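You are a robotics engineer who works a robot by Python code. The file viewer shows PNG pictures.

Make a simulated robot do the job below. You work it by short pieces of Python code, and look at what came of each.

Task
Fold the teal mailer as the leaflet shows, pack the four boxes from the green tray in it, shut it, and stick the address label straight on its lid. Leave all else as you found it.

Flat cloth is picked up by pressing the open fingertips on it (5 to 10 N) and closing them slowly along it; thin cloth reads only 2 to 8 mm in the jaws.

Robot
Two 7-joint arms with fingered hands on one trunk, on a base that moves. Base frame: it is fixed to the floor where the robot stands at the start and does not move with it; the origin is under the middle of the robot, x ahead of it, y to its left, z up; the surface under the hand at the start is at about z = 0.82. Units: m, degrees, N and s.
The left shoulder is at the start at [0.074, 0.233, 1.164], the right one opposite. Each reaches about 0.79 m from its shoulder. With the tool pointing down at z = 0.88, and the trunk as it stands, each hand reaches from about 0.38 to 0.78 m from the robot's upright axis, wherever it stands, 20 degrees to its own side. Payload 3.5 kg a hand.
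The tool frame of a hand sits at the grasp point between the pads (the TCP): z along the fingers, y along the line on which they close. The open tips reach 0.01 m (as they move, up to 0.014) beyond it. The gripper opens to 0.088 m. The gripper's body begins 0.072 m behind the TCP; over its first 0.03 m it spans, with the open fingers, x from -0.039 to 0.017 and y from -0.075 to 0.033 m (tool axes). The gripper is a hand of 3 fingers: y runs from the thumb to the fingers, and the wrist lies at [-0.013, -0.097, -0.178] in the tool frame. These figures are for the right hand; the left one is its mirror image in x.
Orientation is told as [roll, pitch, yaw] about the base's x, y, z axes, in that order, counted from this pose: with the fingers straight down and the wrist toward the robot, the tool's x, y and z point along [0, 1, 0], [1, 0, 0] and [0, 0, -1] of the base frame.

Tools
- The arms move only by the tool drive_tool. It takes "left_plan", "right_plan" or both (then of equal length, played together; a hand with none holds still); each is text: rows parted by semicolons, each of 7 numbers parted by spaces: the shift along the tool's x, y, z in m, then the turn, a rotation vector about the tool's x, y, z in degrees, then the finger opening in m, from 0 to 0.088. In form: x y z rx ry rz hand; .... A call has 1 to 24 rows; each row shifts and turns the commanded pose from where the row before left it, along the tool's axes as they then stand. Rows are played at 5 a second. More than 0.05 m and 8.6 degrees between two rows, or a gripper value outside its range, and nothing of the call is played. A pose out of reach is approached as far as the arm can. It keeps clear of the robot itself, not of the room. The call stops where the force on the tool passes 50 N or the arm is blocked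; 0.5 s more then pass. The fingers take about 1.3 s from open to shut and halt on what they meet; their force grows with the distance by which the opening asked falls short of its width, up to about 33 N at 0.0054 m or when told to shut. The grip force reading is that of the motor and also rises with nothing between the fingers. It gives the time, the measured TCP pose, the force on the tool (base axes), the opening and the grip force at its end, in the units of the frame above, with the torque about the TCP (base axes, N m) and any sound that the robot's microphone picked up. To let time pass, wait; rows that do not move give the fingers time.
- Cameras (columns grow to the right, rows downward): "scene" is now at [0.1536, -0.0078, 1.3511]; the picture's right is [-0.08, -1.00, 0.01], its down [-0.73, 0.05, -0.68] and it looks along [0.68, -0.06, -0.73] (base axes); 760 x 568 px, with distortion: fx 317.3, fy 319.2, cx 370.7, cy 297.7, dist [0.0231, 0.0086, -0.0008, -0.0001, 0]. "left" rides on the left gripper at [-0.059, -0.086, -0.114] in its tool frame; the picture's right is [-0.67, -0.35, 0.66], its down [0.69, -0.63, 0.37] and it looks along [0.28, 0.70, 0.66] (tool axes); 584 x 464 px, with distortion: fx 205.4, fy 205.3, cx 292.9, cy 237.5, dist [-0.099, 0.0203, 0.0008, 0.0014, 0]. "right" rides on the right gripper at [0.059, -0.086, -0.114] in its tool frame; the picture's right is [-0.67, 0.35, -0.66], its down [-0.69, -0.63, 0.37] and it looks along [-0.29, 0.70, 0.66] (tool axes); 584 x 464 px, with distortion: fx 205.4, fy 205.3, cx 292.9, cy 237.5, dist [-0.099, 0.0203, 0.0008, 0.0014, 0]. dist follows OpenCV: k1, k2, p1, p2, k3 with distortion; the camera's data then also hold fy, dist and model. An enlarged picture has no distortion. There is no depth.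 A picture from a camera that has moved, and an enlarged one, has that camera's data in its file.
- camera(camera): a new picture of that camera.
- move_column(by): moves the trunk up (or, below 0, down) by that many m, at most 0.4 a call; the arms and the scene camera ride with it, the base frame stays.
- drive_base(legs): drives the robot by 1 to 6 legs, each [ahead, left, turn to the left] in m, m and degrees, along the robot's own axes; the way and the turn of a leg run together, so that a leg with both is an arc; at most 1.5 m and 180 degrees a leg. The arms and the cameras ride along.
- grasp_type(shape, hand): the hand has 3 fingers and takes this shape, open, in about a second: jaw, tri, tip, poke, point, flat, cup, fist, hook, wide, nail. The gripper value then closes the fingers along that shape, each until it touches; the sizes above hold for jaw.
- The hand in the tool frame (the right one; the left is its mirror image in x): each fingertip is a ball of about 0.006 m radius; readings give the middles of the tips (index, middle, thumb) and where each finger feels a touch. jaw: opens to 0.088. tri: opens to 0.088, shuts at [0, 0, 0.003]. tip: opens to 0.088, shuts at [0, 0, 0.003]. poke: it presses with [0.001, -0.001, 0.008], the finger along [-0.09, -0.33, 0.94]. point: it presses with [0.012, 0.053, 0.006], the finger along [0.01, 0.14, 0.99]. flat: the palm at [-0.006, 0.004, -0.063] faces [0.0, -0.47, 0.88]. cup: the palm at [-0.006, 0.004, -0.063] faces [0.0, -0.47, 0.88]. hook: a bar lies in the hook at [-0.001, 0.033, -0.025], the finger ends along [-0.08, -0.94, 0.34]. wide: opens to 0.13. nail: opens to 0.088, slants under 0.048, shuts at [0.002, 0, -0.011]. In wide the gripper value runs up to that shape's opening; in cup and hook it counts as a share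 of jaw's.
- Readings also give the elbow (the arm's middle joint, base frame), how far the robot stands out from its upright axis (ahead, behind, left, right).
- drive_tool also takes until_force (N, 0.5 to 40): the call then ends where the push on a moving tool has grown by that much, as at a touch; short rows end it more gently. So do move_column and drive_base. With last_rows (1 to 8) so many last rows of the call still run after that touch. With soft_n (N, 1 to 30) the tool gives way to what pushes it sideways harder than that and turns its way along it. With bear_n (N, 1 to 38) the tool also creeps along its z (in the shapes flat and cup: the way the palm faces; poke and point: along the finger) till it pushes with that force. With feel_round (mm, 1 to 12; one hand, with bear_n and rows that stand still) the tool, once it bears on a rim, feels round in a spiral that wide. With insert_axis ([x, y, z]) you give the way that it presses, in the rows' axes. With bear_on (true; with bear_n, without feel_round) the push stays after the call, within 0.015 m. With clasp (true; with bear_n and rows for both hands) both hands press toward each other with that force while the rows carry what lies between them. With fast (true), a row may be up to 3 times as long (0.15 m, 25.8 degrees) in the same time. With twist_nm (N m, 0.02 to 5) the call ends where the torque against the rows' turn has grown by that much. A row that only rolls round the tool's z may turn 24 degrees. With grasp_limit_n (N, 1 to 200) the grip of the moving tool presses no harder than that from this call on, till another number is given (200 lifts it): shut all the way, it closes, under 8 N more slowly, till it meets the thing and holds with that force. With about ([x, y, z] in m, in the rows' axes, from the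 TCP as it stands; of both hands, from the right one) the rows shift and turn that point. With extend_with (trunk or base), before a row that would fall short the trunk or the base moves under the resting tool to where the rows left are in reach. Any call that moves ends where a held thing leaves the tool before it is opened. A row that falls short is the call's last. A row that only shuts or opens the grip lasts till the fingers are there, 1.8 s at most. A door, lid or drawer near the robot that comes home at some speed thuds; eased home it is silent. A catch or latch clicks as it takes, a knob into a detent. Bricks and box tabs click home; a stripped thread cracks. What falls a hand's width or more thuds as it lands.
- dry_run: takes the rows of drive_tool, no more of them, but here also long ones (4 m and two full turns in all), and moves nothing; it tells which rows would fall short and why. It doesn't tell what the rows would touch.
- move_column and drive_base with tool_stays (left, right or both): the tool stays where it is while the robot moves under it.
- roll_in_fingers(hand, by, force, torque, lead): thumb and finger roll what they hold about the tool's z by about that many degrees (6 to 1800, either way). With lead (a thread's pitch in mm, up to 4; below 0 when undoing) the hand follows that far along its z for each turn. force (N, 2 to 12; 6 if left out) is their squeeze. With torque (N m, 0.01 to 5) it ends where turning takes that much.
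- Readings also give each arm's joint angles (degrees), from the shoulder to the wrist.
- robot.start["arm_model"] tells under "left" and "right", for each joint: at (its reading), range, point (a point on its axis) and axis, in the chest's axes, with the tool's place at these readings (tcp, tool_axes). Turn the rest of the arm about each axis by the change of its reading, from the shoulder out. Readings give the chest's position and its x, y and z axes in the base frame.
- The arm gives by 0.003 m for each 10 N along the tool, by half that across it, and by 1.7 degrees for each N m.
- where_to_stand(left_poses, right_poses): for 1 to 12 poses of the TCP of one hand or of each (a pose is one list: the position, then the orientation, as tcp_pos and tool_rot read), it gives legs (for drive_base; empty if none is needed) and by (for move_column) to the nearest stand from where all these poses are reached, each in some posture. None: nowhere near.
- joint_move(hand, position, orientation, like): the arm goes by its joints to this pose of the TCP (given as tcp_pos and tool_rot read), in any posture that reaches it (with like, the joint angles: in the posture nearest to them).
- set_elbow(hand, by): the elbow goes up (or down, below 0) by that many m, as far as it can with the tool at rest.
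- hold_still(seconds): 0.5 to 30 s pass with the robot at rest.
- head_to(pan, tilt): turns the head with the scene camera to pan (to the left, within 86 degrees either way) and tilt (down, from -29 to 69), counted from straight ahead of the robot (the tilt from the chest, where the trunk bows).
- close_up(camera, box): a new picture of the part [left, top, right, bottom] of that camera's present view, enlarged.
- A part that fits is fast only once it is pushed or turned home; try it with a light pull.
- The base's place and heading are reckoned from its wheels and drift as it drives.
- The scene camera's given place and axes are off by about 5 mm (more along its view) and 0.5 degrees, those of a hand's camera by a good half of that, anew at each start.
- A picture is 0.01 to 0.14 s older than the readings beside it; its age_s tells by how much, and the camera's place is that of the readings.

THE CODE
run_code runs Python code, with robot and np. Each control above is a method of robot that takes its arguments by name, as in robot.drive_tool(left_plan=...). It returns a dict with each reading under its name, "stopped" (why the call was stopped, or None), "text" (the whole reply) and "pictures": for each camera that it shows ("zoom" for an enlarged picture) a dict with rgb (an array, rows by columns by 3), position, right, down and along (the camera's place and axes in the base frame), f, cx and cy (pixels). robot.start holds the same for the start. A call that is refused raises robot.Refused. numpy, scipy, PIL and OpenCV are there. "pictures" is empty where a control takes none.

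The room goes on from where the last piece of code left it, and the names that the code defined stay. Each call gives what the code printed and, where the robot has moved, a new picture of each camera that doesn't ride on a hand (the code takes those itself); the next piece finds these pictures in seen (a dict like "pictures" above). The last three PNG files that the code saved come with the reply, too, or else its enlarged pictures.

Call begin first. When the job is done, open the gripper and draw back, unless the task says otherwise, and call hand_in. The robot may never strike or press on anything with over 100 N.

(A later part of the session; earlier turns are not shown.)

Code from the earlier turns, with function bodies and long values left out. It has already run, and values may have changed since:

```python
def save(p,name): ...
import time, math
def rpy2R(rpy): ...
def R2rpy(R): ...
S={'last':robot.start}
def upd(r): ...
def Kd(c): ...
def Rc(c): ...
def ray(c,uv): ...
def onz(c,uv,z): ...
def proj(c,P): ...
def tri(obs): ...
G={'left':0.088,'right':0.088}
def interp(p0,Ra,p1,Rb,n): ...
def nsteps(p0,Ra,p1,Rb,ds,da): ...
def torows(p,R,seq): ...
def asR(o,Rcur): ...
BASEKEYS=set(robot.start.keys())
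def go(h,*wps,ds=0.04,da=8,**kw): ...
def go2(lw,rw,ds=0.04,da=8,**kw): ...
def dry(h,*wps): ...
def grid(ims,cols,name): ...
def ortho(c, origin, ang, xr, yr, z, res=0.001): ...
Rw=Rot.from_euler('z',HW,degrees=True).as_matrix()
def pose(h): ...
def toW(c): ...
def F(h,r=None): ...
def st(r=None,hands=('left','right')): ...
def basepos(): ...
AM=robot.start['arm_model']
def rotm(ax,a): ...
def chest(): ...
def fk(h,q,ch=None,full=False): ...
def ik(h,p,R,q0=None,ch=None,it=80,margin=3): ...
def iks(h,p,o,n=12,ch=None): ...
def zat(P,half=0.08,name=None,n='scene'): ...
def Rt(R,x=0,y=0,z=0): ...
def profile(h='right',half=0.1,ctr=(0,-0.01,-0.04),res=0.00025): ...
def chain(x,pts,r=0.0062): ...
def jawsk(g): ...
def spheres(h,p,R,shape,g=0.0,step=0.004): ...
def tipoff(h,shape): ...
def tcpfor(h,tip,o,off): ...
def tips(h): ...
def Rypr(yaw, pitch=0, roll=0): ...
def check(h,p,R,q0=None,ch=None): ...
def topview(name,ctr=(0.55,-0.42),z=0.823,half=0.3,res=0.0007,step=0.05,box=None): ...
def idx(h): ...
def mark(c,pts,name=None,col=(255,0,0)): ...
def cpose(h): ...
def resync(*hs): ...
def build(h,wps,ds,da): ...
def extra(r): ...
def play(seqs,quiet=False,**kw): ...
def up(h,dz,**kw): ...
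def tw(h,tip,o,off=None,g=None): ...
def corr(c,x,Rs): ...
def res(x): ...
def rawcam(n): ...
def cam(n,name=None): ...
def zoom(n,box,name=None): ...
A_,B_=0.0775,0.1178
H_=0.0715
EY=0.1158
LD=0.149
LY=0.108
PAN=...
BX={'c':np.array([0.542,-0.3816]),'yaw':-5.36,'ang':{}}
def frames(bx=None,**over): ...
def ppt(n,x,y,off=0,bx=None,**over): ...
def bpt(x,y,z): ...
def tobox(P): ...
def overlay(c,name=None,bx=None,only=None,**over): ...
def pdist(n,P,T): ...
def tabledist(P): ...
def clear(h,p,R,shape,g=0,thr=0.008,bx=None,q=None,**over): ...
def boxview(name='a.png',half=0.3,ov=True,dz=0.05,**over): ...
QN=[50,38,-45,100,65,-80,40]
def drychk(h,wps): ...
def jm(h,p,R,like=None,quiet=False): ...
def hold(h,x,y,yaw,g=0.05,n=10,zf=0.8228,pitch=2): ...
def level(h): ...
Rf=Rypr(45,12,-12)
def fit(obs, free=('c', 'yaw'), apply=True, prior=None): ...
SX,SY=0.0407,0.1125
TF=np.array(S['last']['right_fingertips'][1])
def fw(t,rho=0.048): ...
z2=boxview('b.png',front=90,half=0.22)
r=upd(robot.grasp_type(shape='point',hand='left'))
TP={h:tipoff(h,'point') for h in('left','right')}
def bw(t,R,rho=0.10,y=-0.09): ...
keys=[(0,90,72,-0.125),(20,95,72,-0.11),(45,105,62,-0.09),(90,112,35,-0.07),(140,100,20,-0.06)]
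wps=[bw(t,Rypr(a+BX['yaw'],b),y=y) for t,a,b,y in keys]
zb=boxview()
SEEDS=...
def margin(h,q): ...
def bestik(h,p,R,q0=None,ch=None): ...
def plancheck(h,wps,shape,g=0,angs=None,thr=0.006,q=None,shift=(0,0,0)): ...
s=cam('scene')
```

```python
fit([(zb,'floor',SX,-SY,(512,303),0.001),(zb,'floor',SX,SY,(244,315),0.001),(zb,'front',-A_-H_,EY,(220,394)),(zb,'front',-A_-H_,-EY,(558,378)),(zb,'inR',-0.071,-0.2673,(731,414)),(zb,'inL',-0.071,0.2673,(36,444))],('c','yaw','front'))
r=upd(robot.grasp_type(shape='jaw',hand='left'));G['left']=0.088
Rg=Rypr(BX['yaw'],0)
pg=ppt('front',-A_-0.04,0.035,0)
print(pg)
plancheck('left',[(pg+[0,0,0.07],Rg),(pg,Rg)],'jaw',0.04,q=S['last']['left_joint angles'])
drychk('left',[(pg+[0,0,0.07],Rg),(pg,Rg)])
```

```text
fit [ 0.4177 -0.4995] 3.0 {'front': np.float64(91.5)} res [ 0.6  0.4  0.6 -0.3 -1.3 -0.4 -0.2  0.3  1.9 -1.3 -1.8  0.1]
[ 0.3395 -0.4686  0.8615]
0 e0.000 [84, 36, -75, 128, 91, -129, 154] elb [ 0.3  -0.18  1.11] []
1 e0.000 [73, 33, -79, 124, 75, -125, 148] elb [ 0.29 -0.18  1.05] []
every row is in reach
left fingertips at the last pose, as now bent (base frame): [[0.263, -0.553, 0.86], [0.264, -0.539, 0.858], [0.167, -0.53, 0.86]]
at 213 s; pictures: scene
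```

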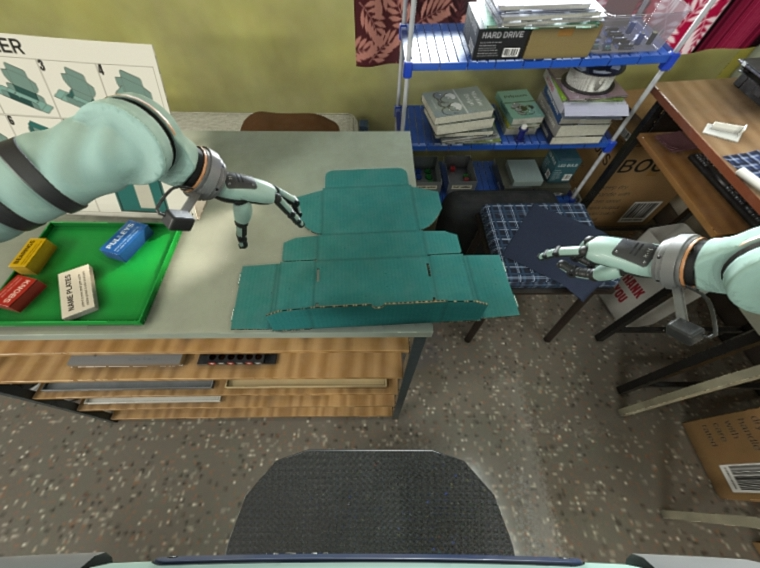

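```python
r=go('left',(pg+[0.03,0.03,0.09],Rypr(-15),0.04),(pg+[0,0,0.06],Rg,0.04),quiet=True)
if r['ok']:
    r=go('left',(pg,Rg,0.04),ds=0.015,until_force=4)
    print(tobox(tips('left')))
    r=go('left',(None,None,0.0,1),(None,None,0.0,2))
    print(tobox(tips('left')))
cam('left','a.png');
```

```text
left p [ 0.339  -0.4683  0.8603] rot [0.  0.1 3. ] F [-0.3 -0.6 -0.4] gap 0.0394 gf 0.0 q [78, 34, -84, 125, 76, -120, 150]
[[-0.0506  0.0299  0.8571]
 [-0.0515  0.0446  0.8566]
 [-0.103   0.0348  0.8587]]
['left_mean force: [0.14, -0.16, -0.01]', 'left_touch: [[-0.0051, -0.0012, 0.0036], [0.0081, -0.0005, 0.0022], [-0.0003, -0.004, 0.0022]]', 'right_mean force: [-0.12, 0.02, 0.09]']
left p [ 0.3395 -0.4688  0.8603] rot [-0.1  0.1  3. ] F [-0.5  0.3  1.1] gap 0.0 gf 33.4 q [78, 34, -84, 124, 76, -120, 150]
[[-0.075   0.0295  0.8575]
 [-0.0746  0.0428  0.8585]
 [-0.083   0.0349  0.8582]]
at 221 s; pictures: scene, a.png
```

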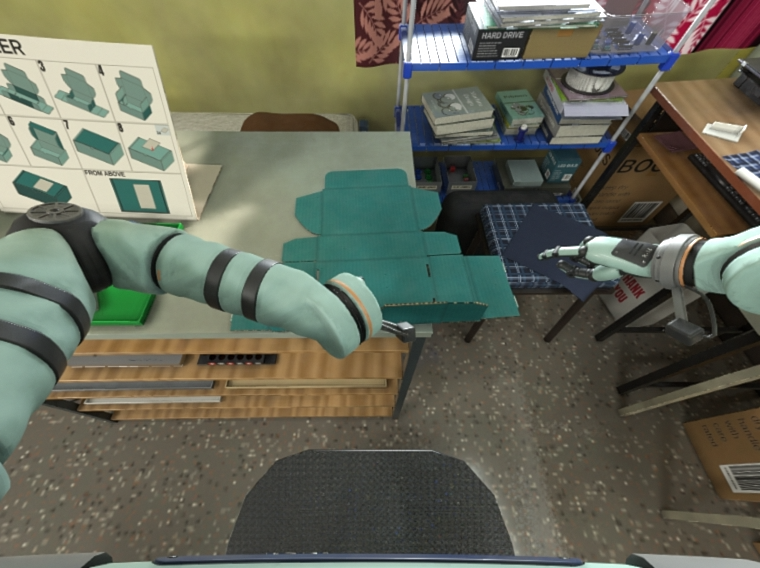

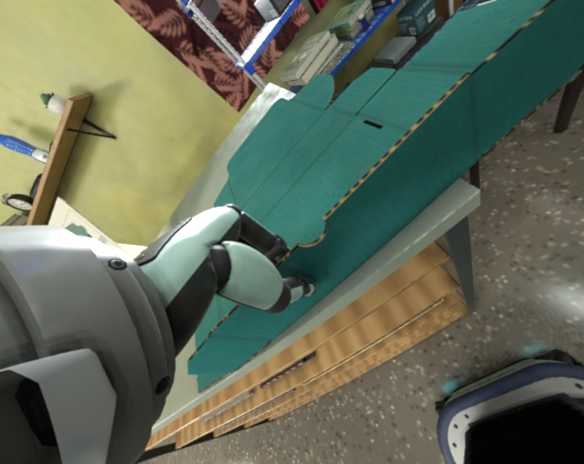

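```python
def movebox(h,c,yaw,dz=0.0005,da=3,ds=0.008,**kw):
    p,R=cpose(h);c0=BX['c'].copy();y0=BX['yaw'];c=np.array(c,float)
    n=max(1,int(np.ceil(abs(yaw-y0)/da)),int(np.ceil(np.linalg.norm(c-c0)/ds)));w=[]
    for k in range(1,n+1):
        Q=rotm((0,0,1),math.radians((yaw-y0)*k/n));cc=c0+(c-c0)*k/n
        w.append((np.r_[cc,0]+Q@(p-np.r_[c0,0])+[0,0,dz],Q@R,None,1))
    r=go(h,*w,**kw)
    if r['ok']: BX['c']=c;BX['yaw']=yaw
    return r
r=movebox('left',(0.425,-0.495),-20)
zb=boxview('a.png')
```

```text
['left_touch: [[-0.0054, 0.0, 0.0033], [0.0077, -0.0027, 0.0022], [-0.0009, -0.0043, 0.0018]]']
left p [ 0.3661 -0.4358  0.8608] rot [  0.    0.2 -20.1] F [0.7 0.6 0.7] gap 0.0 gf 33.1 q [74, 49, -80, 126, 60, -88, 107]
at 224 s; pictures: scene, a.png
```

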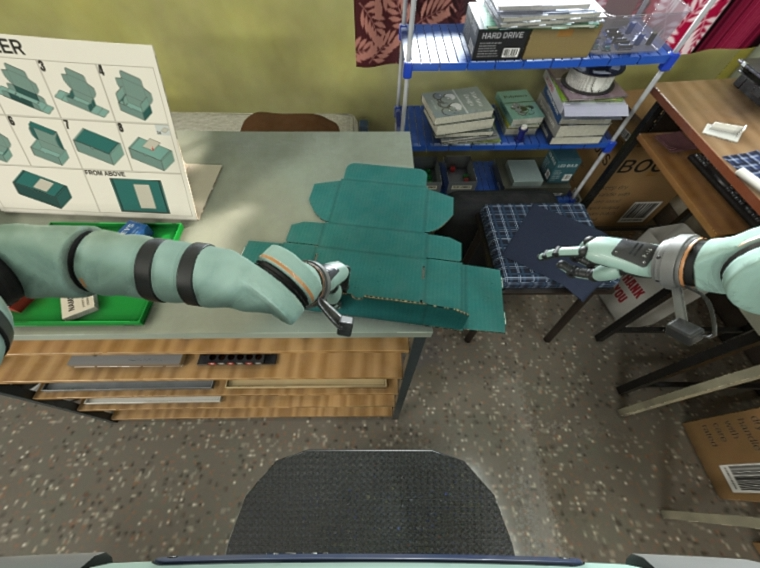

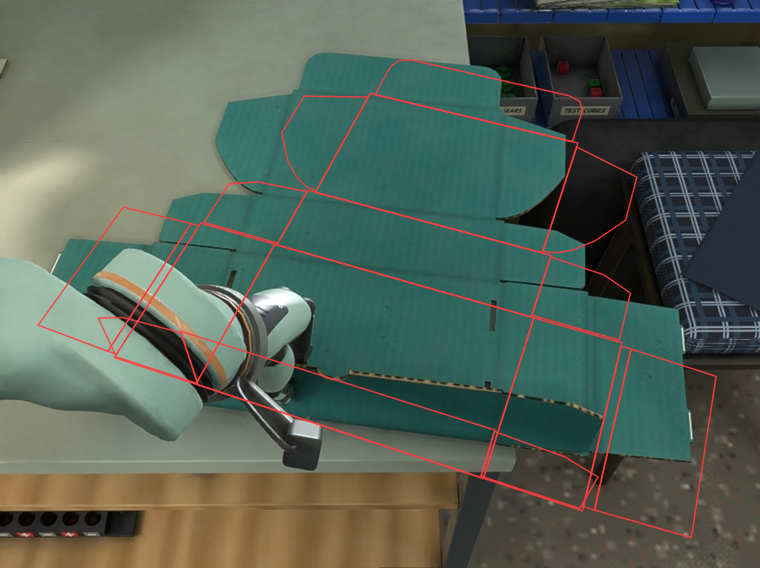

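```python
fit([(zb,'floor',SX,-SY,(493,316),0.001),(zb,'inR',-0.071,-0.2673,(689,459)),(zb,'inR',0.071,-0.2673,(677,308)),(zb,'inL',0.071,0.2673,(68,240)),(zb,'lid',A_+H_+LD,LY,(294,90))])
print(tobox(pose('left')[0]))
def pinchto(h,c,yaw,handyaw,**kw):
    b=tobox(cpose(h)[0]);bx=dict(BX,c=np.array(c,float),yaw=yaw);P=ppt('floor',b[0],b[1],bx=bx);P[2]=b[2]
    return go(h,(P,Rypr(handyaw)),ds=0.008,da=3,**kw)
r=pinchto('left',(0.425,-0.495),-35,-48)
BX['c']=np.array([0.425,-0.495]);BX['yaw']=-35
zb=boxview('a.png')
```

```text
fit [ 0.4353 -0.4801] -8.3 {'front': np.float64(91.5)} res [-1.4 -1.   1.   0.9  1.2  0.1  0.4 -1.2 -1.4  0.7]
[-0.0748  0.0339  0.8608]
['left_touch: [[-0.0057, -0.0004, 0.0026], [0.006, -0.0028, 0.0023], [-0.0013, -0.0035, 0.0026]]']
left p [ 0.3833 -0.424   0.8626] rot [ -0.1   0.2 -47.9] F [-0.1  0.3  0.1] gap 0.0 gf 32.9 q [75, 57, -81, 120, 64, -55, 60]
at 226 s; pictures: scene, a.png
```

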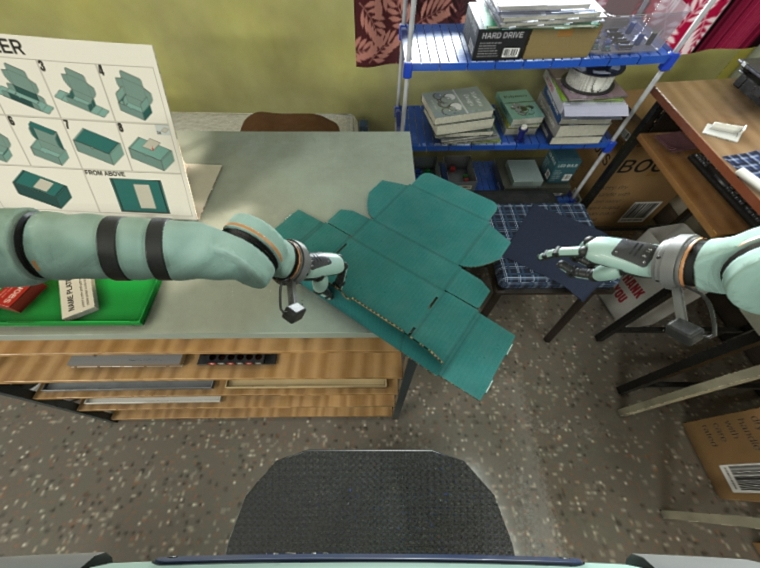

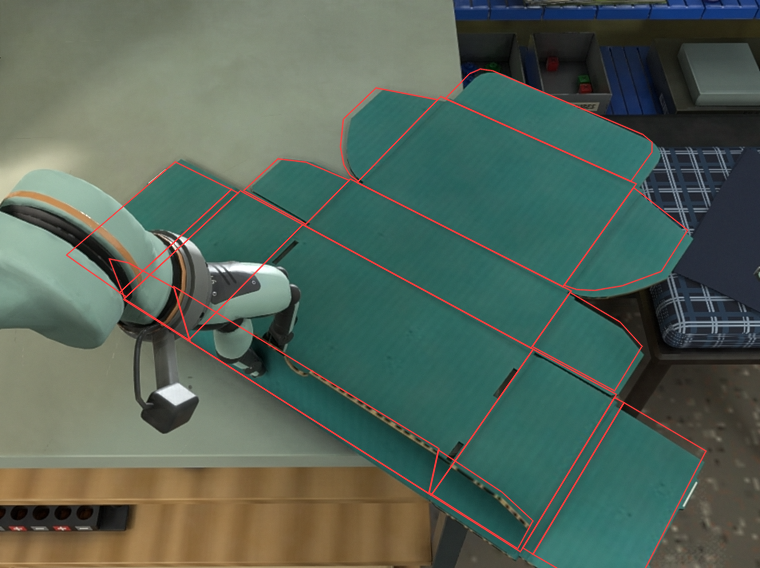

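```python
r=pinchto('left',(0.425,-0.495),-50,-62)
BX['c']=np.array([0.425,-0.495]);BX['yaw']=-50
zb=boxview('a.png',half=0.33)
def bw(t,a,b,rho=0.10,y=-0.06,roll=0): return tw('right',ppt('back',A_+rho,y,-0.0076,back=t),Rypr(a+BX['yaw'],b,roll),TP['right'])
keys=[(0,100,72,-0.08),(20,100,72,-0.07),(45,108,62,-0.06),(70,112,45,-0.06),(90,115,30,-0.05),(115,112,20,-0.05),(140,105,10,-0.05)]
wps=[bw(t,a,b,y=y) for t,a,b,y in keys]
for sh in ((0,0,0),):
    print(sh);plancheck('right',wps,'point',angs=[{'back':k[0]} for k in keys],shift=sh)
```

```text
['left_touch: [[-0.0063, -0.0008, 0.0034], [0.006, -0.0012, 0.0019], [-0.0011, -0.004, 0.0019]]']
left p [ 0.4036 -0.4151  0.8617] rot [ -0.3   0.  -62.2] F [-0.1  0.3  0.2] gap 0.0 gf 33.2 q [80, 58, -86, 112, 81, -41, 26]
(0, 0, 0)
0 e0.000 [28, 30, -28, 44, -28, 82, 17] elb [ 0.13 -0.85  0.9 ] ['index-lid -4', 'index-wingR -3', 'middle-wingR 6']
1 e0.000 [25, 33, -26, 57, -25, 71, 24] elb [ 0.12 -0.87  0.9 ] ['index-lid -2', 'index-wingR 1']
2 e0.000 [26, 44, -32, 75, -25, 55, 42] elb [ 0.12 -0.92  0.94] ['index-lid 0']
3 e0.000 [32, 62, -43, 96, -27, 33, 67] elb [ 0.13 -0.97  1.01] ['index-lid 0']
4 e0.000 [56, 73, -68, 107, -33, 19, 94] elb [ 0.17 -0.98  1.1 ] ['index-lid -0']
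5 e0.000 [90, 73, -108, 119, -34, -3, 119] elb [ 0.22 -0.95  1.19] ['index-lid 0']
6 e0.000 [114, 57, -133, 126, -10, -25, 127] elb [ 0.26 -0.87  1.26] ['index-lid -0']
at 228 s; pictures: scene, a.png
```

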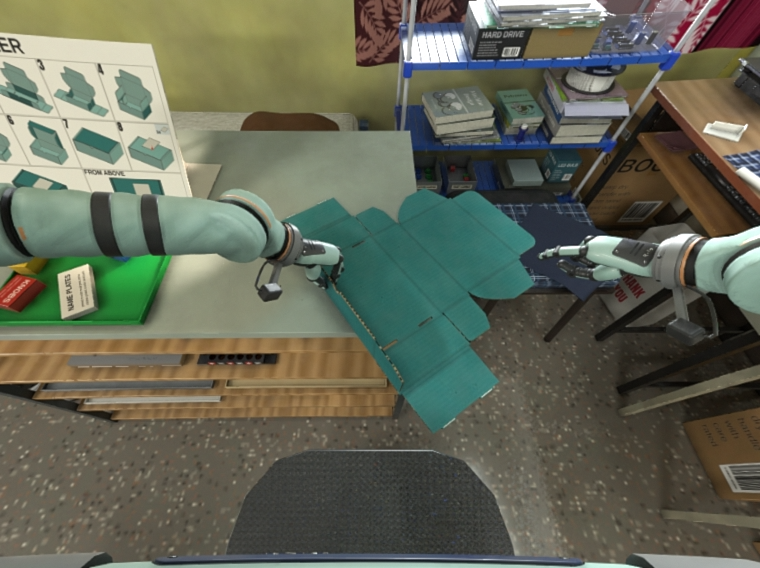

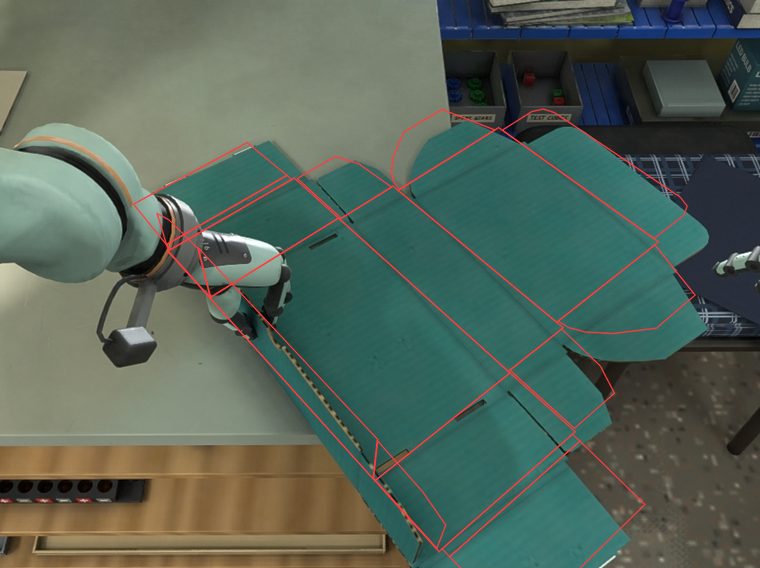

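```python
fit([(zb,'floor',SX,-SY,(471,409),0.001),(zb,'floor',SX,SY,(323,241),0.001),(zb,'floor',-SX,-SY,(392,462),0.001),(zb,'inL',0.071,0.2673,(270,141)),(zb,'floor',A_,-B_,(508,392)),(zb,'floor',A_,B_,(353,222))])
def com(**o):
    T=frames(**o);tot=0;m=np.zeros(3)
    for n in PAN:
        P=np.array(PAN[n][3]);Q=np.roll(P,-1,0);cr=P[:,0]*Q[:,1]-Q[:,0]*P[:,1];a=cr.sum()/2;c=((P+Q)*cr[:,None]).sum(0)/6/a
        m+=abs(a)*(T[n][1]+T[n][0]@np.r_[c,0]);tot+=abs(a)
    return m/tot
print(com(),com(back=90),com(back=140))
keys=[(0,100,70,-0.08),(20,100,70,-0.07),(45,108,62,-0.06),(70,112,48,-0.06),(90,115,38,-0.05),(115,112,30,-0.05),(140,105,25,-0.05)]
wps=[bw(t,a,b,y=y) for t,a,b,y in keys]
plancheck('right',wps,'point',angs=[{'back':k[0]} for k in keys])
st()
print(ppt('back',A_+0.1,-0.08))
drychk('right',[tw('right',[0.42,-0.86,0.85],wps[0][1],TP['right']),tw('right',[0.42,-0.82,0.78],wps[0][1],TP['right'])]+wps)
```

```text
fit [ 0.4174 -0.4958] -55.4 {'front': np.float64(91.5)} res [-0.2  0.4  1.1  0.1  0.4 -1.4 -0.3 -0.5 -0.   0.8 -1.   0.6]
[ 0.4634 -0.5626  0.8262] [ 0.431  -0.5155  0.8834] [ 0.4061 -0.4794  0.863 ]
0 e0.000 [19, 36, -33, 62, -12, 68, 14] elb [ 0.08 -0.89  0.9 ] ['index-lid -4', 'index-wingR -4', 'middle-wingR 3', 'palm-wingR 3']
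1 e0.000 [17, 39, -31, 72, -9, 58, 18] elb [ 0.08 -0.9   0.91] ['index-lid -2', 'index-wingR 0']
2 e0.000 [20, 50, -36, 85, -7, 45, 32] elb [ 0.09 -0.94  0.95] ['index-lid -0']
3 e0.000 [26, 65, -44, 103, -4, 24, 49] elb [ 0.1  -0.98  1.01] ['index-lid 0']
4 e0.000 [42, 72, -59, 112, -4, 11, 63] elb [ 0.14 -0.99  1.07] ['index-lid -0']
5 e0.000 [54, 74, -73, 123, 3, -10, 72] elb [ 0.16 -0.99  1.1 ] ['index-lid -0']
6 e0.000 [54, 68, -76, 131, 10, -34, 78] elb [ 0.18 -0.97  1.07] ['index-lid -0']
left p [ 0.4036 -0.4151  0.8617] rot [ -0.3   0.  -62.2] F [-0.1  0.3  0.2] gap 0.0 gf 33.2 q [80, 58, -86, 112, 81, -41, 26]
right p [ 0.3818 -0.8178  0.9236] rot [-12.4 -11.6  47.7] F [-0.8 -0.3 -0.1] gap 0.0 gf 0.1 q [5, 95, -13, 124, 90, -28, -7]
[ 0.4522 -0.6873  0.8215]
every row is in reach
right fingertips at the last pose, as now bent (base frame): [[0.236, -0.604, 0.891], [0.187, -0.663, 0.91], [0.206, -0.622, 0.901]]
at 228 s; pictures: scene
```

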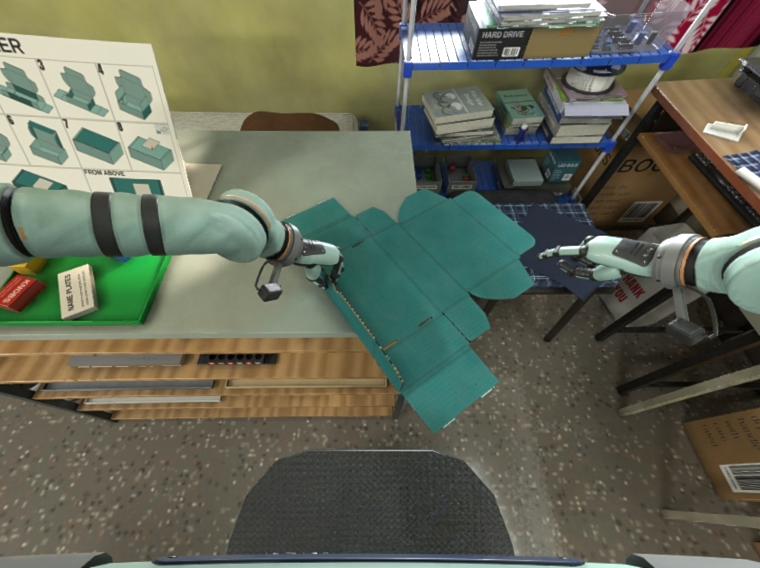

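```python
r=go('left',(None,None,0.035,1),(None,None,None,1),quiet=True)
r=up('left',0.065,quiet=True)
def press(h,x,y,yaw,n=20,pitch=0,zf=0.8228,za=0.93):
    R=Rypr(yaw+BX['yaw'],pitch)
    r=go(h,(bpt(x,y,za),R,0.0),(None,None,0.0,1),quiet=True)
    if not r['ok']: return r
    r=go(h,(bpt(x,y,zf+0.025),R),ds=0.025,quiet=True)
    r=go(h,(bpt(x,y,zf-0.002),R,0,5),until_force=3,quiet=True)
    return go(h,(None,None,None,6),bear_n=n,bear_on=True)
r=press('left',-0.005,-0.03,0)
R1=wps[0][1]
r=go('right',tw('right',bpt(0.18,-0.24,0.88),R1,TP['right']),tw('right',bpt(0.18,-0.24,0.785),R1,TP['right']),quiet=True)
print(S['last']['right_fingertips']);st(hands=['right'])
zb=boxview('a.png',half=0.33)
```

```text
["stopped in row 5 (left hand): the force on the tool changed by as much as was asked; the commanded pose now lies on the row's line, as far along as the tool got"]
['left_mean force: [3.22, -2.98, 15.06]', 'left_still pressing with: 20', 'left_touch: [[-0.0034, -0.004, 0.0031], -, -]', 'right_mean force: [0.0, -0.13, 0.09]']
left p [ 0.3914 -0.5116  0.8279] rot [  0.2  -0.5 -55.4] F [ 5.  -3.5 17.1] gap 0.0 gf 32.6 q [80, 40, -87, 106, 61, -50, 57]
[[0.0116, 0.0536, 0.0009], [-0.0077, -0.0058, -0.0474], [0.0149, 0.0258, -0.0231]]
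right p [ 0.316  -0.8009  0.7341] rot [  0.7 -69.8  43.9] F [-1.   0.8 -0.4] gap 0.0 gf 0.0 q [0, 13, 26, 66, 160, -103, -86]
at 240 s; pictures: scene, a.png
```

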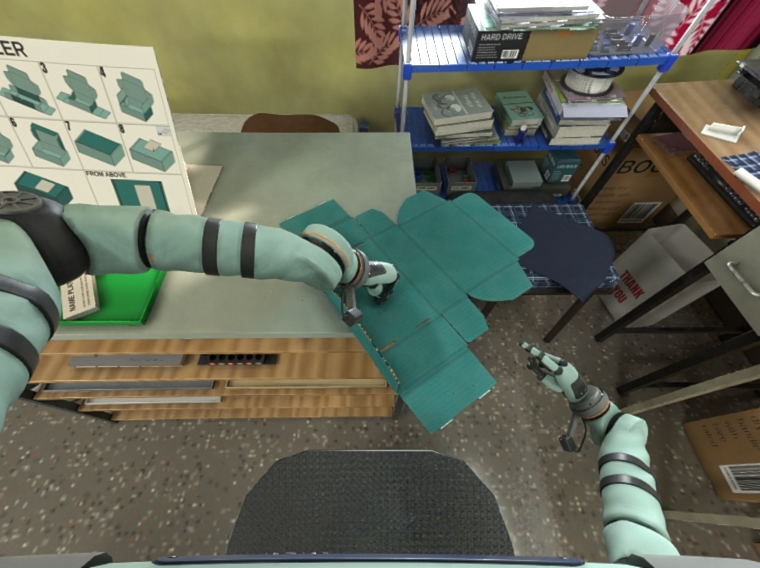

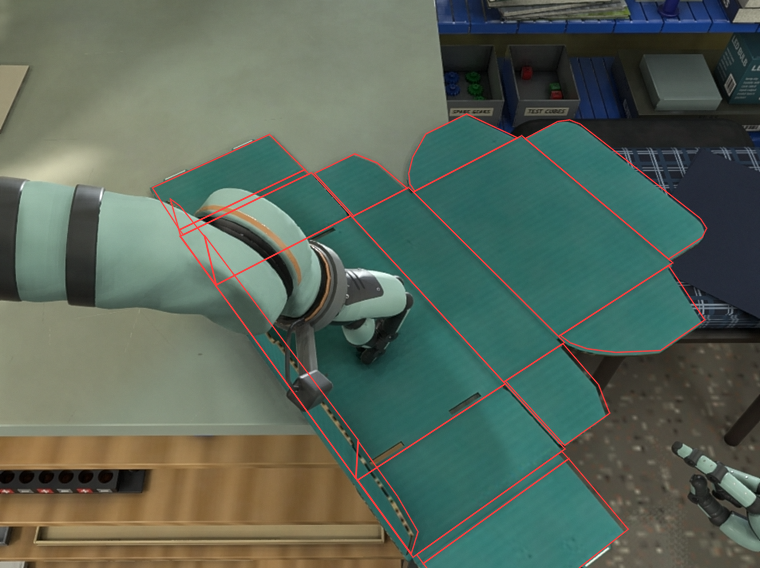

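```python
TP['right']=idx('right')
K=np.array([(0,100,70,-0.06),(20,100,70,-0.055),(45,108,62,-0.05),(70,112,48,-0.045),(90,115,38,-0.04),(115,112,30,-0.04),(145,105,25,-0.04)])
def bwk(t,rho=0.095): return bw(t,*[np.interp(t,K[:,0],K[:,i]) for i in (1,2)],rho=rho,y=np.interp(t,K[:,0],K[:,3]))
w0=tw('right',bpt(0.173,-0.06,0.79),R1,TP['right'])
drychk('right',[w0]+[bwk(t) for t in (0,20,45,70,90,110)])
print(Rw.T@np.array(S['last']['right_elbow']))
```

```text
every row is in reach
right fingertips at the last pose, as now bent (base frame): [[0.261, -0.645, 0.914], [0.22, -0.711, 0.924], [0.234, -0.666, 0.919]]
[-0.0245 -0.8097  0.8504]
at 240 s; pictures: scene
```

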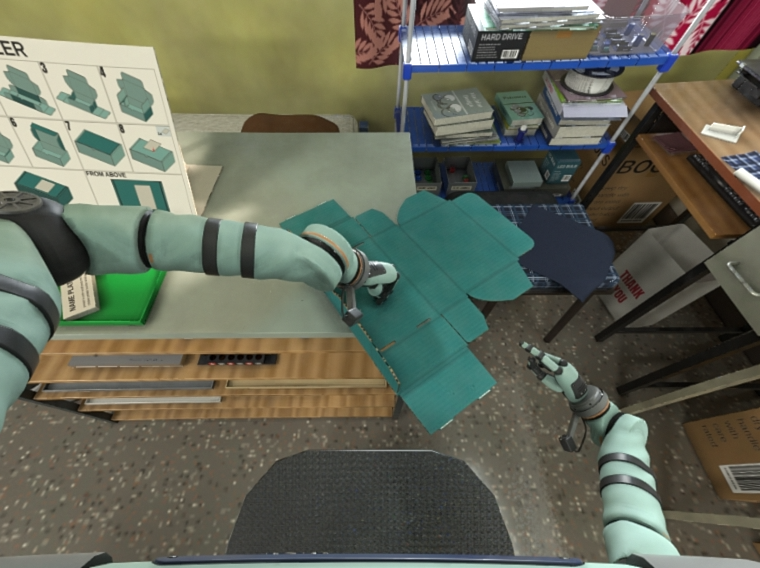

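```python
r=go('right',w0,ds=0.02)
if r['ok']:
    for t in (15,30,45):
        r=go('right',bwk(t-10),bwk(t-5),bwk(t),ds=0.01,da=4,quiet=True); print(t,F('right'),r.get('right_touch'),r['right_joint angles'])
        if not r['ok']: break
zb=boxview('a.png',half=0.33,back=45)
```

```text
['left_still pressing with: 20', 'left_touch: [[-0.0045, -0.0068, 0.0035], -, -]']
right p [ 0.4614 -0.6923  0.7403] rot [  0.9 -69.9  43.9] F [0.1 0.8 1.4] gap 0.0 gf 0.1 q [21, 5, 24, 52, 144, -88, -97]
15 [-1.1388 -0.3913 -3.3   ] [[0.013, 0.0499, -0.0364], None, None] [16.1, 3.9, 21.7, 68.8, 138.7, -80.7, -89.2]
30 [ 0.2231 -1.6971 -3.1   ] [[0.014, 0.05, -0.0367], None, None] [14.5, 6.1, 18.0, 77.4, 133.2, -76.2, -81.1]
45 [ 0.5887 -2.3267 -2.    ] [[0.0148, 0.0568, -0.0023], None, None] [13.4, 12.9, 10.6, 84.6, 130.6, -70.7, -73.8]
at 246 s; pictures: scene, a.png
```

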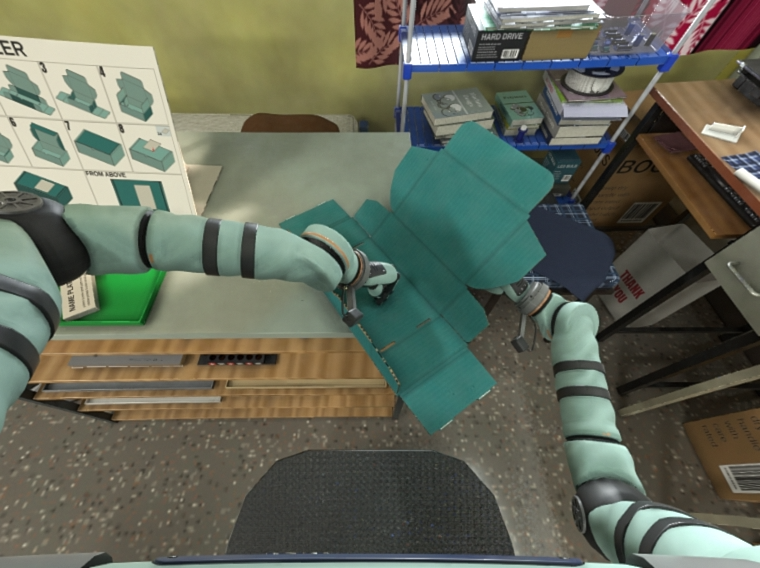

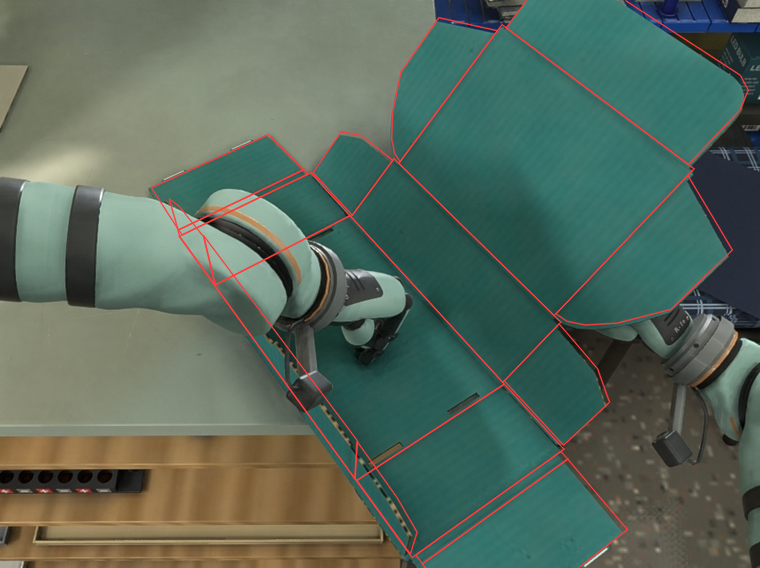

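```python
for t in (60,75,90,105):
    r=go('right',bwk(t-10),bwk(t-5),bwk(t),ds=0.01,da=4,quiet=True); print(t,F('right'),r.get('right_touch'),r['right_joint angles'])
    if not r['ok']: break
zb=boxview('a.png',half=0.33,back=105)
r=go('right',*[bwk(t) for t in (95,85,75,65,55)],ds=0.015,da=5)
zb=boxview('b.png',half=0.33,back=65)
print(clear('left',bpt(-0.076,-0.035,0.833),Rypr(BX['yaw'],-2),'jaw',0.04,back=140))
print(clear('left',bpt(-0.076,-0.035,0.833),Rypr(BX['yaw'],-2),'jaw',0.04,back=140,lid=-10))
print(clear('left',bpt(-0.0775,-0.035,0.845),Rypr(BX['yaw'],12),'jaw',0.0,back=140))
```

```text
60 [ 0.5163 -2.4481 -1.3   ] [[0.0149, 0.0571, -0.0034], None, None] [12.0, 18.6, 5.3, 95.3, 119.6, -64.5, -60.8]
75 [ 1.3152 -1.9365 -0.9   ] [[0.0147, 0.0577, 0.0041], None, None] [12.7, 24.9, -0.1, 104.1, 108.4, -61.3, -45.5]
90 [-0.1611 -3.0322 -0.3   ] [[0.0153, 0.0578, 0.0047], None, None] [15.1, 29.7, -5.0, 109.8, 99.9, -61.8, -32.0]
105 [ 1.7264 -1.523   0.    ] [[0.0146, 0.0589, 0.0039], None, None] [14.9, 30.7, -8.7, 116.5, 88.6, -62.0, -19.2]
['left_still pressing with: 20', 'left_touch: [[-0.0037, -0.0068, 0.0022], -, -]']
right p [ 0.4456 -0.6677  0.8523] rot [ -0.1 -56.4  54.4] F [-0.3 -0.7  0. ] gap 0.0806 gf 0.0 q [12, 18, 6, 92, 124, -65, -66]
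['index-floor 0', 'middle-floor -0', 'wrist-lid 8', 'palm-lid 8', 'wrist-tuck -30', 'thumb-table 6', 'index-table 3', 'middle-table 3']
['index-floor 0', 'middle-floor -0', 'wrist-tuck 3', 'thumb-table 6', 'index-table 3', 'middle-table 3']
['thumb-front -1', 'index-front -3', 'middle-front -2']
at 253 s; pictures: scene, a.png, b.png
```

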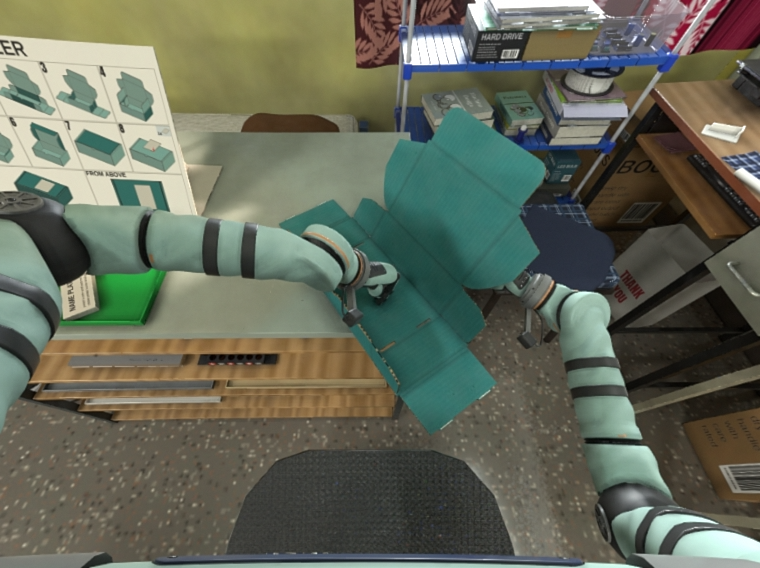

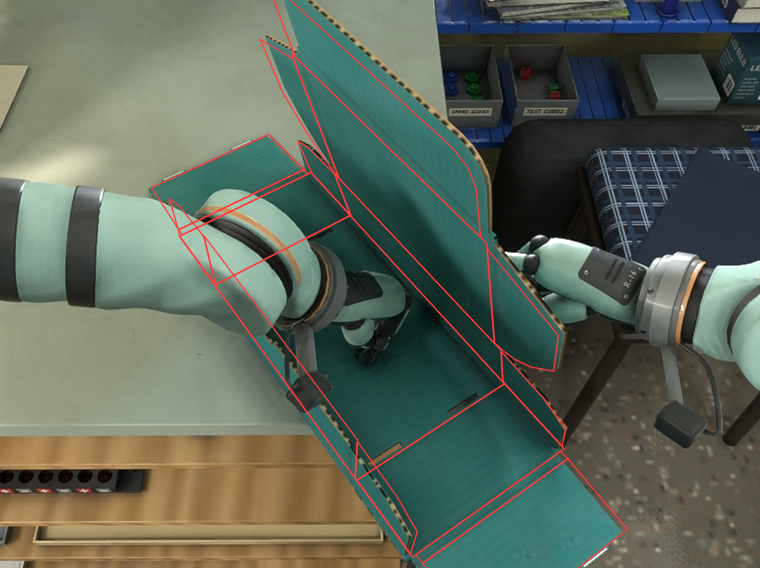

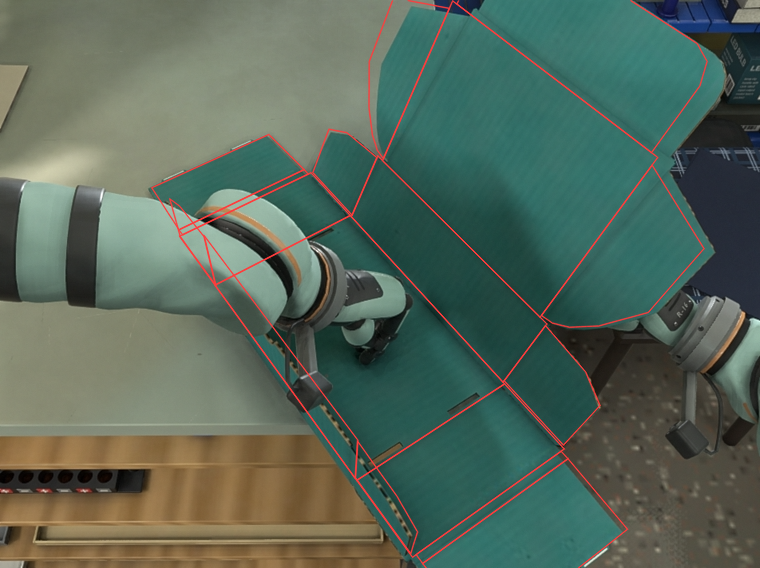

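```python
BX['ang'].update(back=62,lid=-6)
resync('left');r=up('left',0.085,quiet=True)
Rh=Rypr(BX['yaw'],-3)
r=go('left',(bpt(-0.078,-0.03,0.915),Rh,0.034),(None,None,None,2),quiet=True)
r=go('left',(bpt(-0.078,-0.03,0.85),Rh),ds=0.02,quiet=True)
r=go('left',(bpt(-0.078,-0.03,0.826),Rh,None,4),until_force=3,quiet=True)
r=go('left',(None,None,None,6),bear_n=16,bear_on=True)
print(tobox(tips('left')))
K=np.array([(55,112,50,-0.04),(90,118,38,-0.035),(115,118,30,-0.03),(145,112,25,-0.03)])
plancheck('right',[bwk(t,0.058) for t in (60,90,115,130,143)],'point',angs=[dict(back=t,lid=l) for t,l in ((60,-6),(90,0),(115,0),(130,-3),(143,-16))],q=S['last']['right_joint angles'])
drychk('right',[bwk(t,0.058) for t in (55,90,115,130,143)])
```

```text
['stops so far: 1, the hardest at 55 N', 'stopped in row 4 (left hand): the force on the tool passed its limit at 55 N (the readings are from after the stop); the commanded pose is now the measured one']
['stops so far: 1, the hardest at 55 N', "stopped in row 1 (left hand): the force on the tool changed by as much as was asked; the commanded pose now lies on the row's line, as far along as the tool got"]
['left_mean force: [0.29, 0.45, 13.47]', 'left_still pressing with: 16', 'right_mean force: [-0.17, -0.35, -0.06]', 'stops so far: 1, the hardest at 55 N']
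left p [ 0.3497 -0.4501  0.8924] rot [  0.2   2.4 -55.6] F [-0.1  0.6 14.9] gap 0.0157 gf 0.1 q [84, 55, -85, 124, 71, -56, 59]
[[-0.0795 -0.0339  0.8982]
 [-0.075  -0.0207  0.8992]
 [-0.0709 -0.0286  0.8972]]
0 e0.000 [13, 21, 0, 92, 117, -63, -61] elb [ 0.06 -0.83  0.87] ['index-back -1', 'index-lid 0']
1 e0.000 [17, 29, -7, 100, 107, -63, -43] elb [ 0.08 -0.87  0.89] ['index-back 0', 'index-lid 5']
2 e0.000 [19, 33, -14, 107, 95, -62, -28] elb [ 0.09 -0.88  0.9 ] ['index-back 1']
3 e0.000 [18, 32, -16, 111, 85, -60, -19] elb [ 0.08 -0.88  0.89] ['index-back 1']
4 e0.000 [17, 31, -18, 114, 77, -61, -12] elb [ 0.08 -0.87  0.89] ['index-back 2']
every row is in reach
right fingertips at the last pose, as now bent (base frame): [[0.265, -0.628, 0.863], [0.224, -0.692, 0.881], [0.238, -0.648, 0.872]]
at 261 s; hardest force stop 55 N; pictures: scene
```

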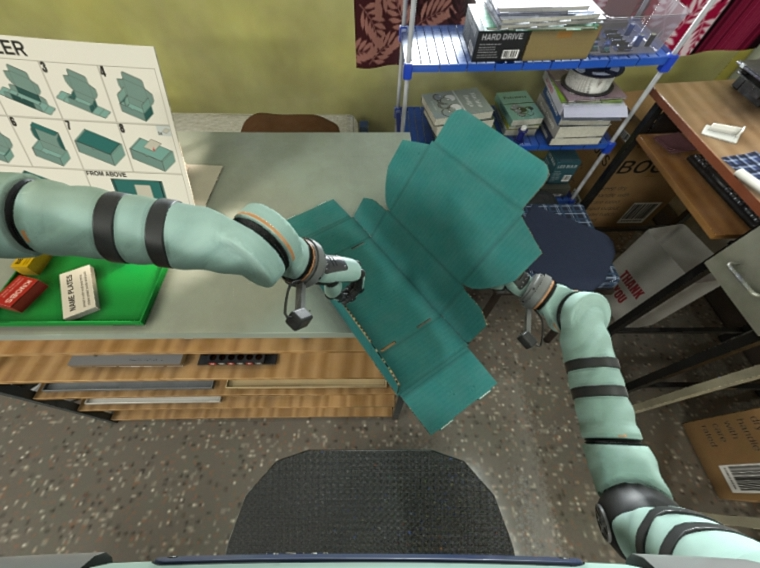

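```python
resync('left');r=up('left',0.05)
print(r['left_fingertips'])
r=go('left',(None,None,0.088,1),(None,None,None,3));print(r['left_fingertips'])
z=zat(bpt(-0.06,-0.03,0.88),0.1,'a.png');cam('left','b.png');
```

```text
['stops so far: 1, the hardest at 55 N']
left p [ 0.349  -0.4493  0.9353] rot [  0.3   2.4 -55.5] F [0.1 0.4 1. ] gap 0.0154 gf 0.0 q [90, 58, -84, 127, 79, -58, 59]
[[-0.0041, -0.0037, -0.0057], [0.0089, 0.0005, -0.0077], [0.0012, 0.0049, -0.005]]
['left_mean force: [-0.05, 0.04, -0.01]', 'right_mean force: [0.1, -0.16, 0.02]', 'stops so far: 1, the hardest at 55 N']
left p [ 0.349  -0.4496  0.935 ] rot [  0.3   2.4 -55.5] F [-0.3  0.8 -0.4] gap 0.0822 gf 0.0 q [90, 58, -84, 127, 79, -58, 59]
[[-0.0059, 0.0496, 0.0017], [0.0105, 0.0503, 0.0037], [0.0007, -0.0501, 0.0016]]
at 271 s; pictures: scene, a.png, b.png
```

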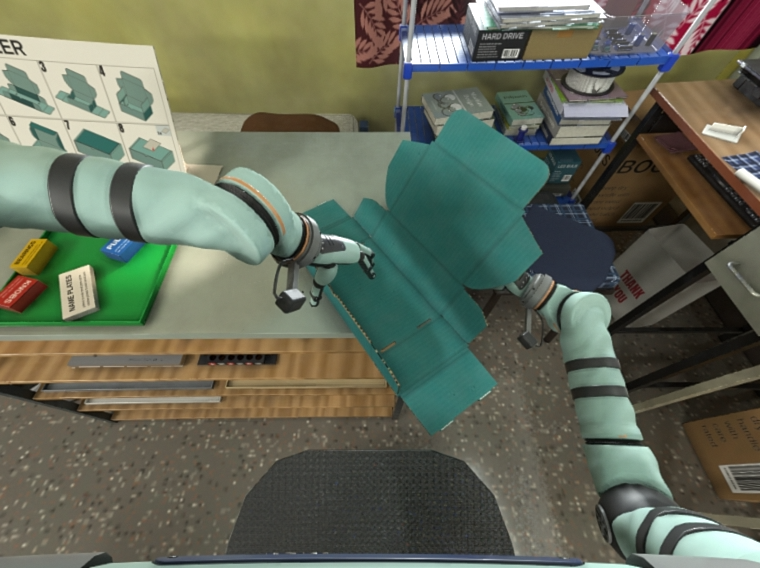

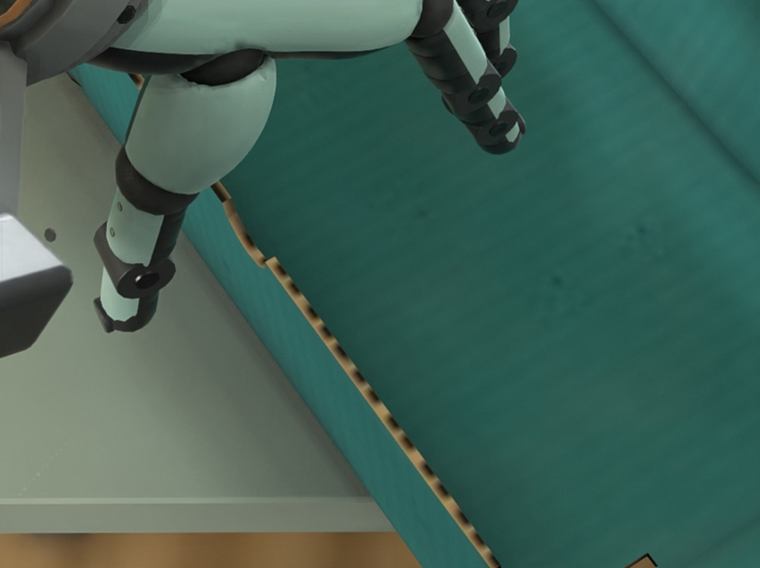

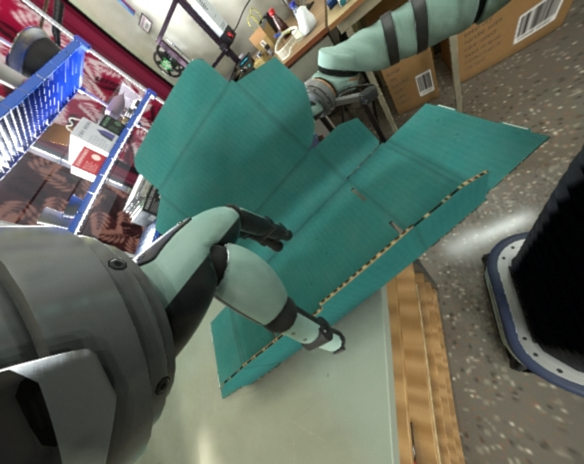

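```python
def extra(r):
    return [l for l in r['text'].split('\n') if l.strip() and l.split(':')[0] not in BASEKEYS and 'joints allow' not in l and 'stops so far' not in l]
def setg(h,g):
    r=go(h,(None,None,g,1),(None,None,None,1),quiet=True);t=np.array(r[h+'_fingertips'])
    d=t[0,1]-t[2,1]-0.012
    assert abs(d-g)<0.007,('fingers not there',t)
    return r
def descend_hold(h,P,R,n=16,guard=4):
    # P: TCP target a little below the expected touch
    r=go(h,(P,R),ds=0.01,until_force=guard,quiet=True)
    dz=pose(h)[0][2]-P[2]
    assert dz<0.012,('early touch',dz,tobox(tips(h)))
    r=go(h,(None,None,None,6),bear_n=n,bear_on=True); print(tobox(tips(h)))
    return r
setg('left',0.034)
r=go('left',(bpt(-0.077,-0.03,0.91),Rh),quiet=True);print(tobox(tips('left')))
r=descend_hold('left',bpt(-0.077,-0.03,0.828),Rh)
```

```text
[[-0.0545 -0.0341  0.9018]
 [-0.0553 -0.0195  0.9015]
 [-0.1003 -0.0293  0.9048]]
['left_touch: [[-0.0086, 0.0236, 0.0105], -, -]', "stopped in row 9 (left hand): the force on the tool changed by as much as was asked; the commanded pose now lies on the row's line, as far along as the tool got"]
['left_mean force: [0.61, -0.51, 13.21]', 'left_still pressing with: 16', 'left_touch: [[-0.008, 0.023, 0.0092], [0.0076, 0.0221, 0.0092], -]', 'right_mean force: [0.1, 0.05, -0.18]']
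left p [ 0.3497 -0.4506  0.8335] rot [  0.2   2.3 -55.5] F [ 1.4  0.2 17. ] gap 0.035 gf 0.1 q [76, 51, -86, 120, 61, -54, 58]
[[-0.0532 -0.035   0.8287]
 [-0.0534 -0.021   0.8293]
 [-0.0982 -0.0299  0.8323]]
at 279 s; pictures: scene
```

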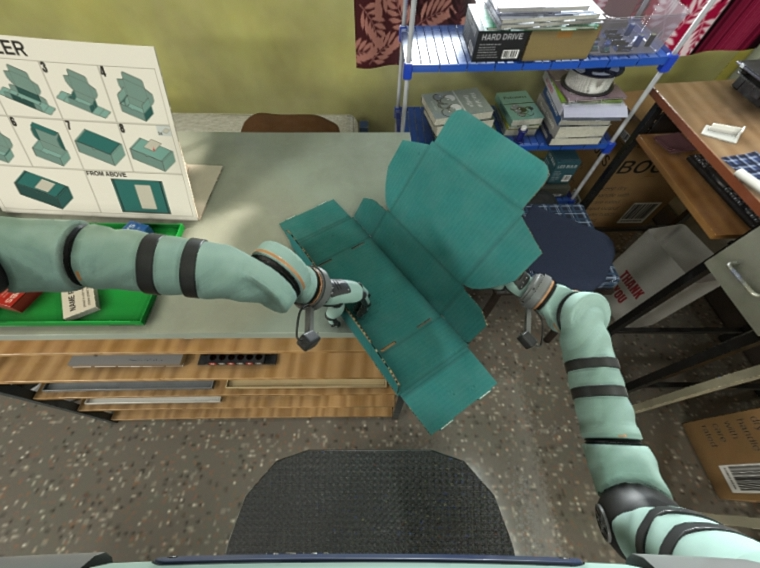

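```python
TP['right']=idx('right');print(TP['right'])
r=go('right',bwk(50,0.07),ds=0.015,da=5,quiet=True)
for t in (80,100,115,128,138):
    r=go('right',bwk(t-12,0.06),bwk(t-6,0.06),bwk(t,0.06),ds=0.01,da=4,quiet=True); print(t,F('right'),r.get('right_touch'),tobox(tips('right')[0]),F('left'))
    if not r['ok']: break
zb=boxview('a.png',half=0.33,back=138,lid=-10);cam('right','c.png')
r=go('right',*[bwk(t,0.06) for t in (125,112,100,88,76,66)],ds=0.015,da=5)
zb=boxview('b.png',half=0.33,back=90,lid=0)
```

```text
[0.0113 0.0531 0.0004]
80 [ 0.2722 -1.891  -0.3   ] [[0.0137, 0.0559, 0.0037], None, None] [ 0.0957 -0.0388  0.8795] [-1.5768  0.1168 15.9   ]
100 [ 0.2991 -2.8126 -0.6   ] [[0.0151, 0.0568, 0.005], None, None] [ 0.0757 -0.0348  0.8822] [-1.4565  0.4567 16.3   ]
115 [ 0.8083 -2.7869  0.    ] [[0.0147, 0.0581, 0.0029], None, None] [ 0.0606 -0.0316  0.8799] [-0.9216 -0.0269 16.7   ]
128 [ 2.2158 -3.0496  0.9   ] [[0.0149, 0.0577, 0.0044], None, None] [ 0.0472 -0.0305  0.8745] [ 0.0712  0.5338 15.5   ]
138 [ 1.3445 -3.6827  1.7   ] [[0.0142, 0.0575, 0.0041], None, None] [ 0.038  -0.0319  0.8693] [ 0.4824  0.9473 14.4   ]
['left_still pressing with: 16', 'left_touch: [[-0.0085, 0.0235, 0.0098], [0.0074, 0.0233, 0.0096], -]']
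right p [ 0.4381 -0.6439  0.8342] rot [ -0.3 -46.2  58.8] F [0.3 0.8 0.3] gap 0.0 gf 0.1 q [14, 24, -3, 95, 115, -61, -57]
at 287 s; pictures: scene, a.png, c.png, b.png
```

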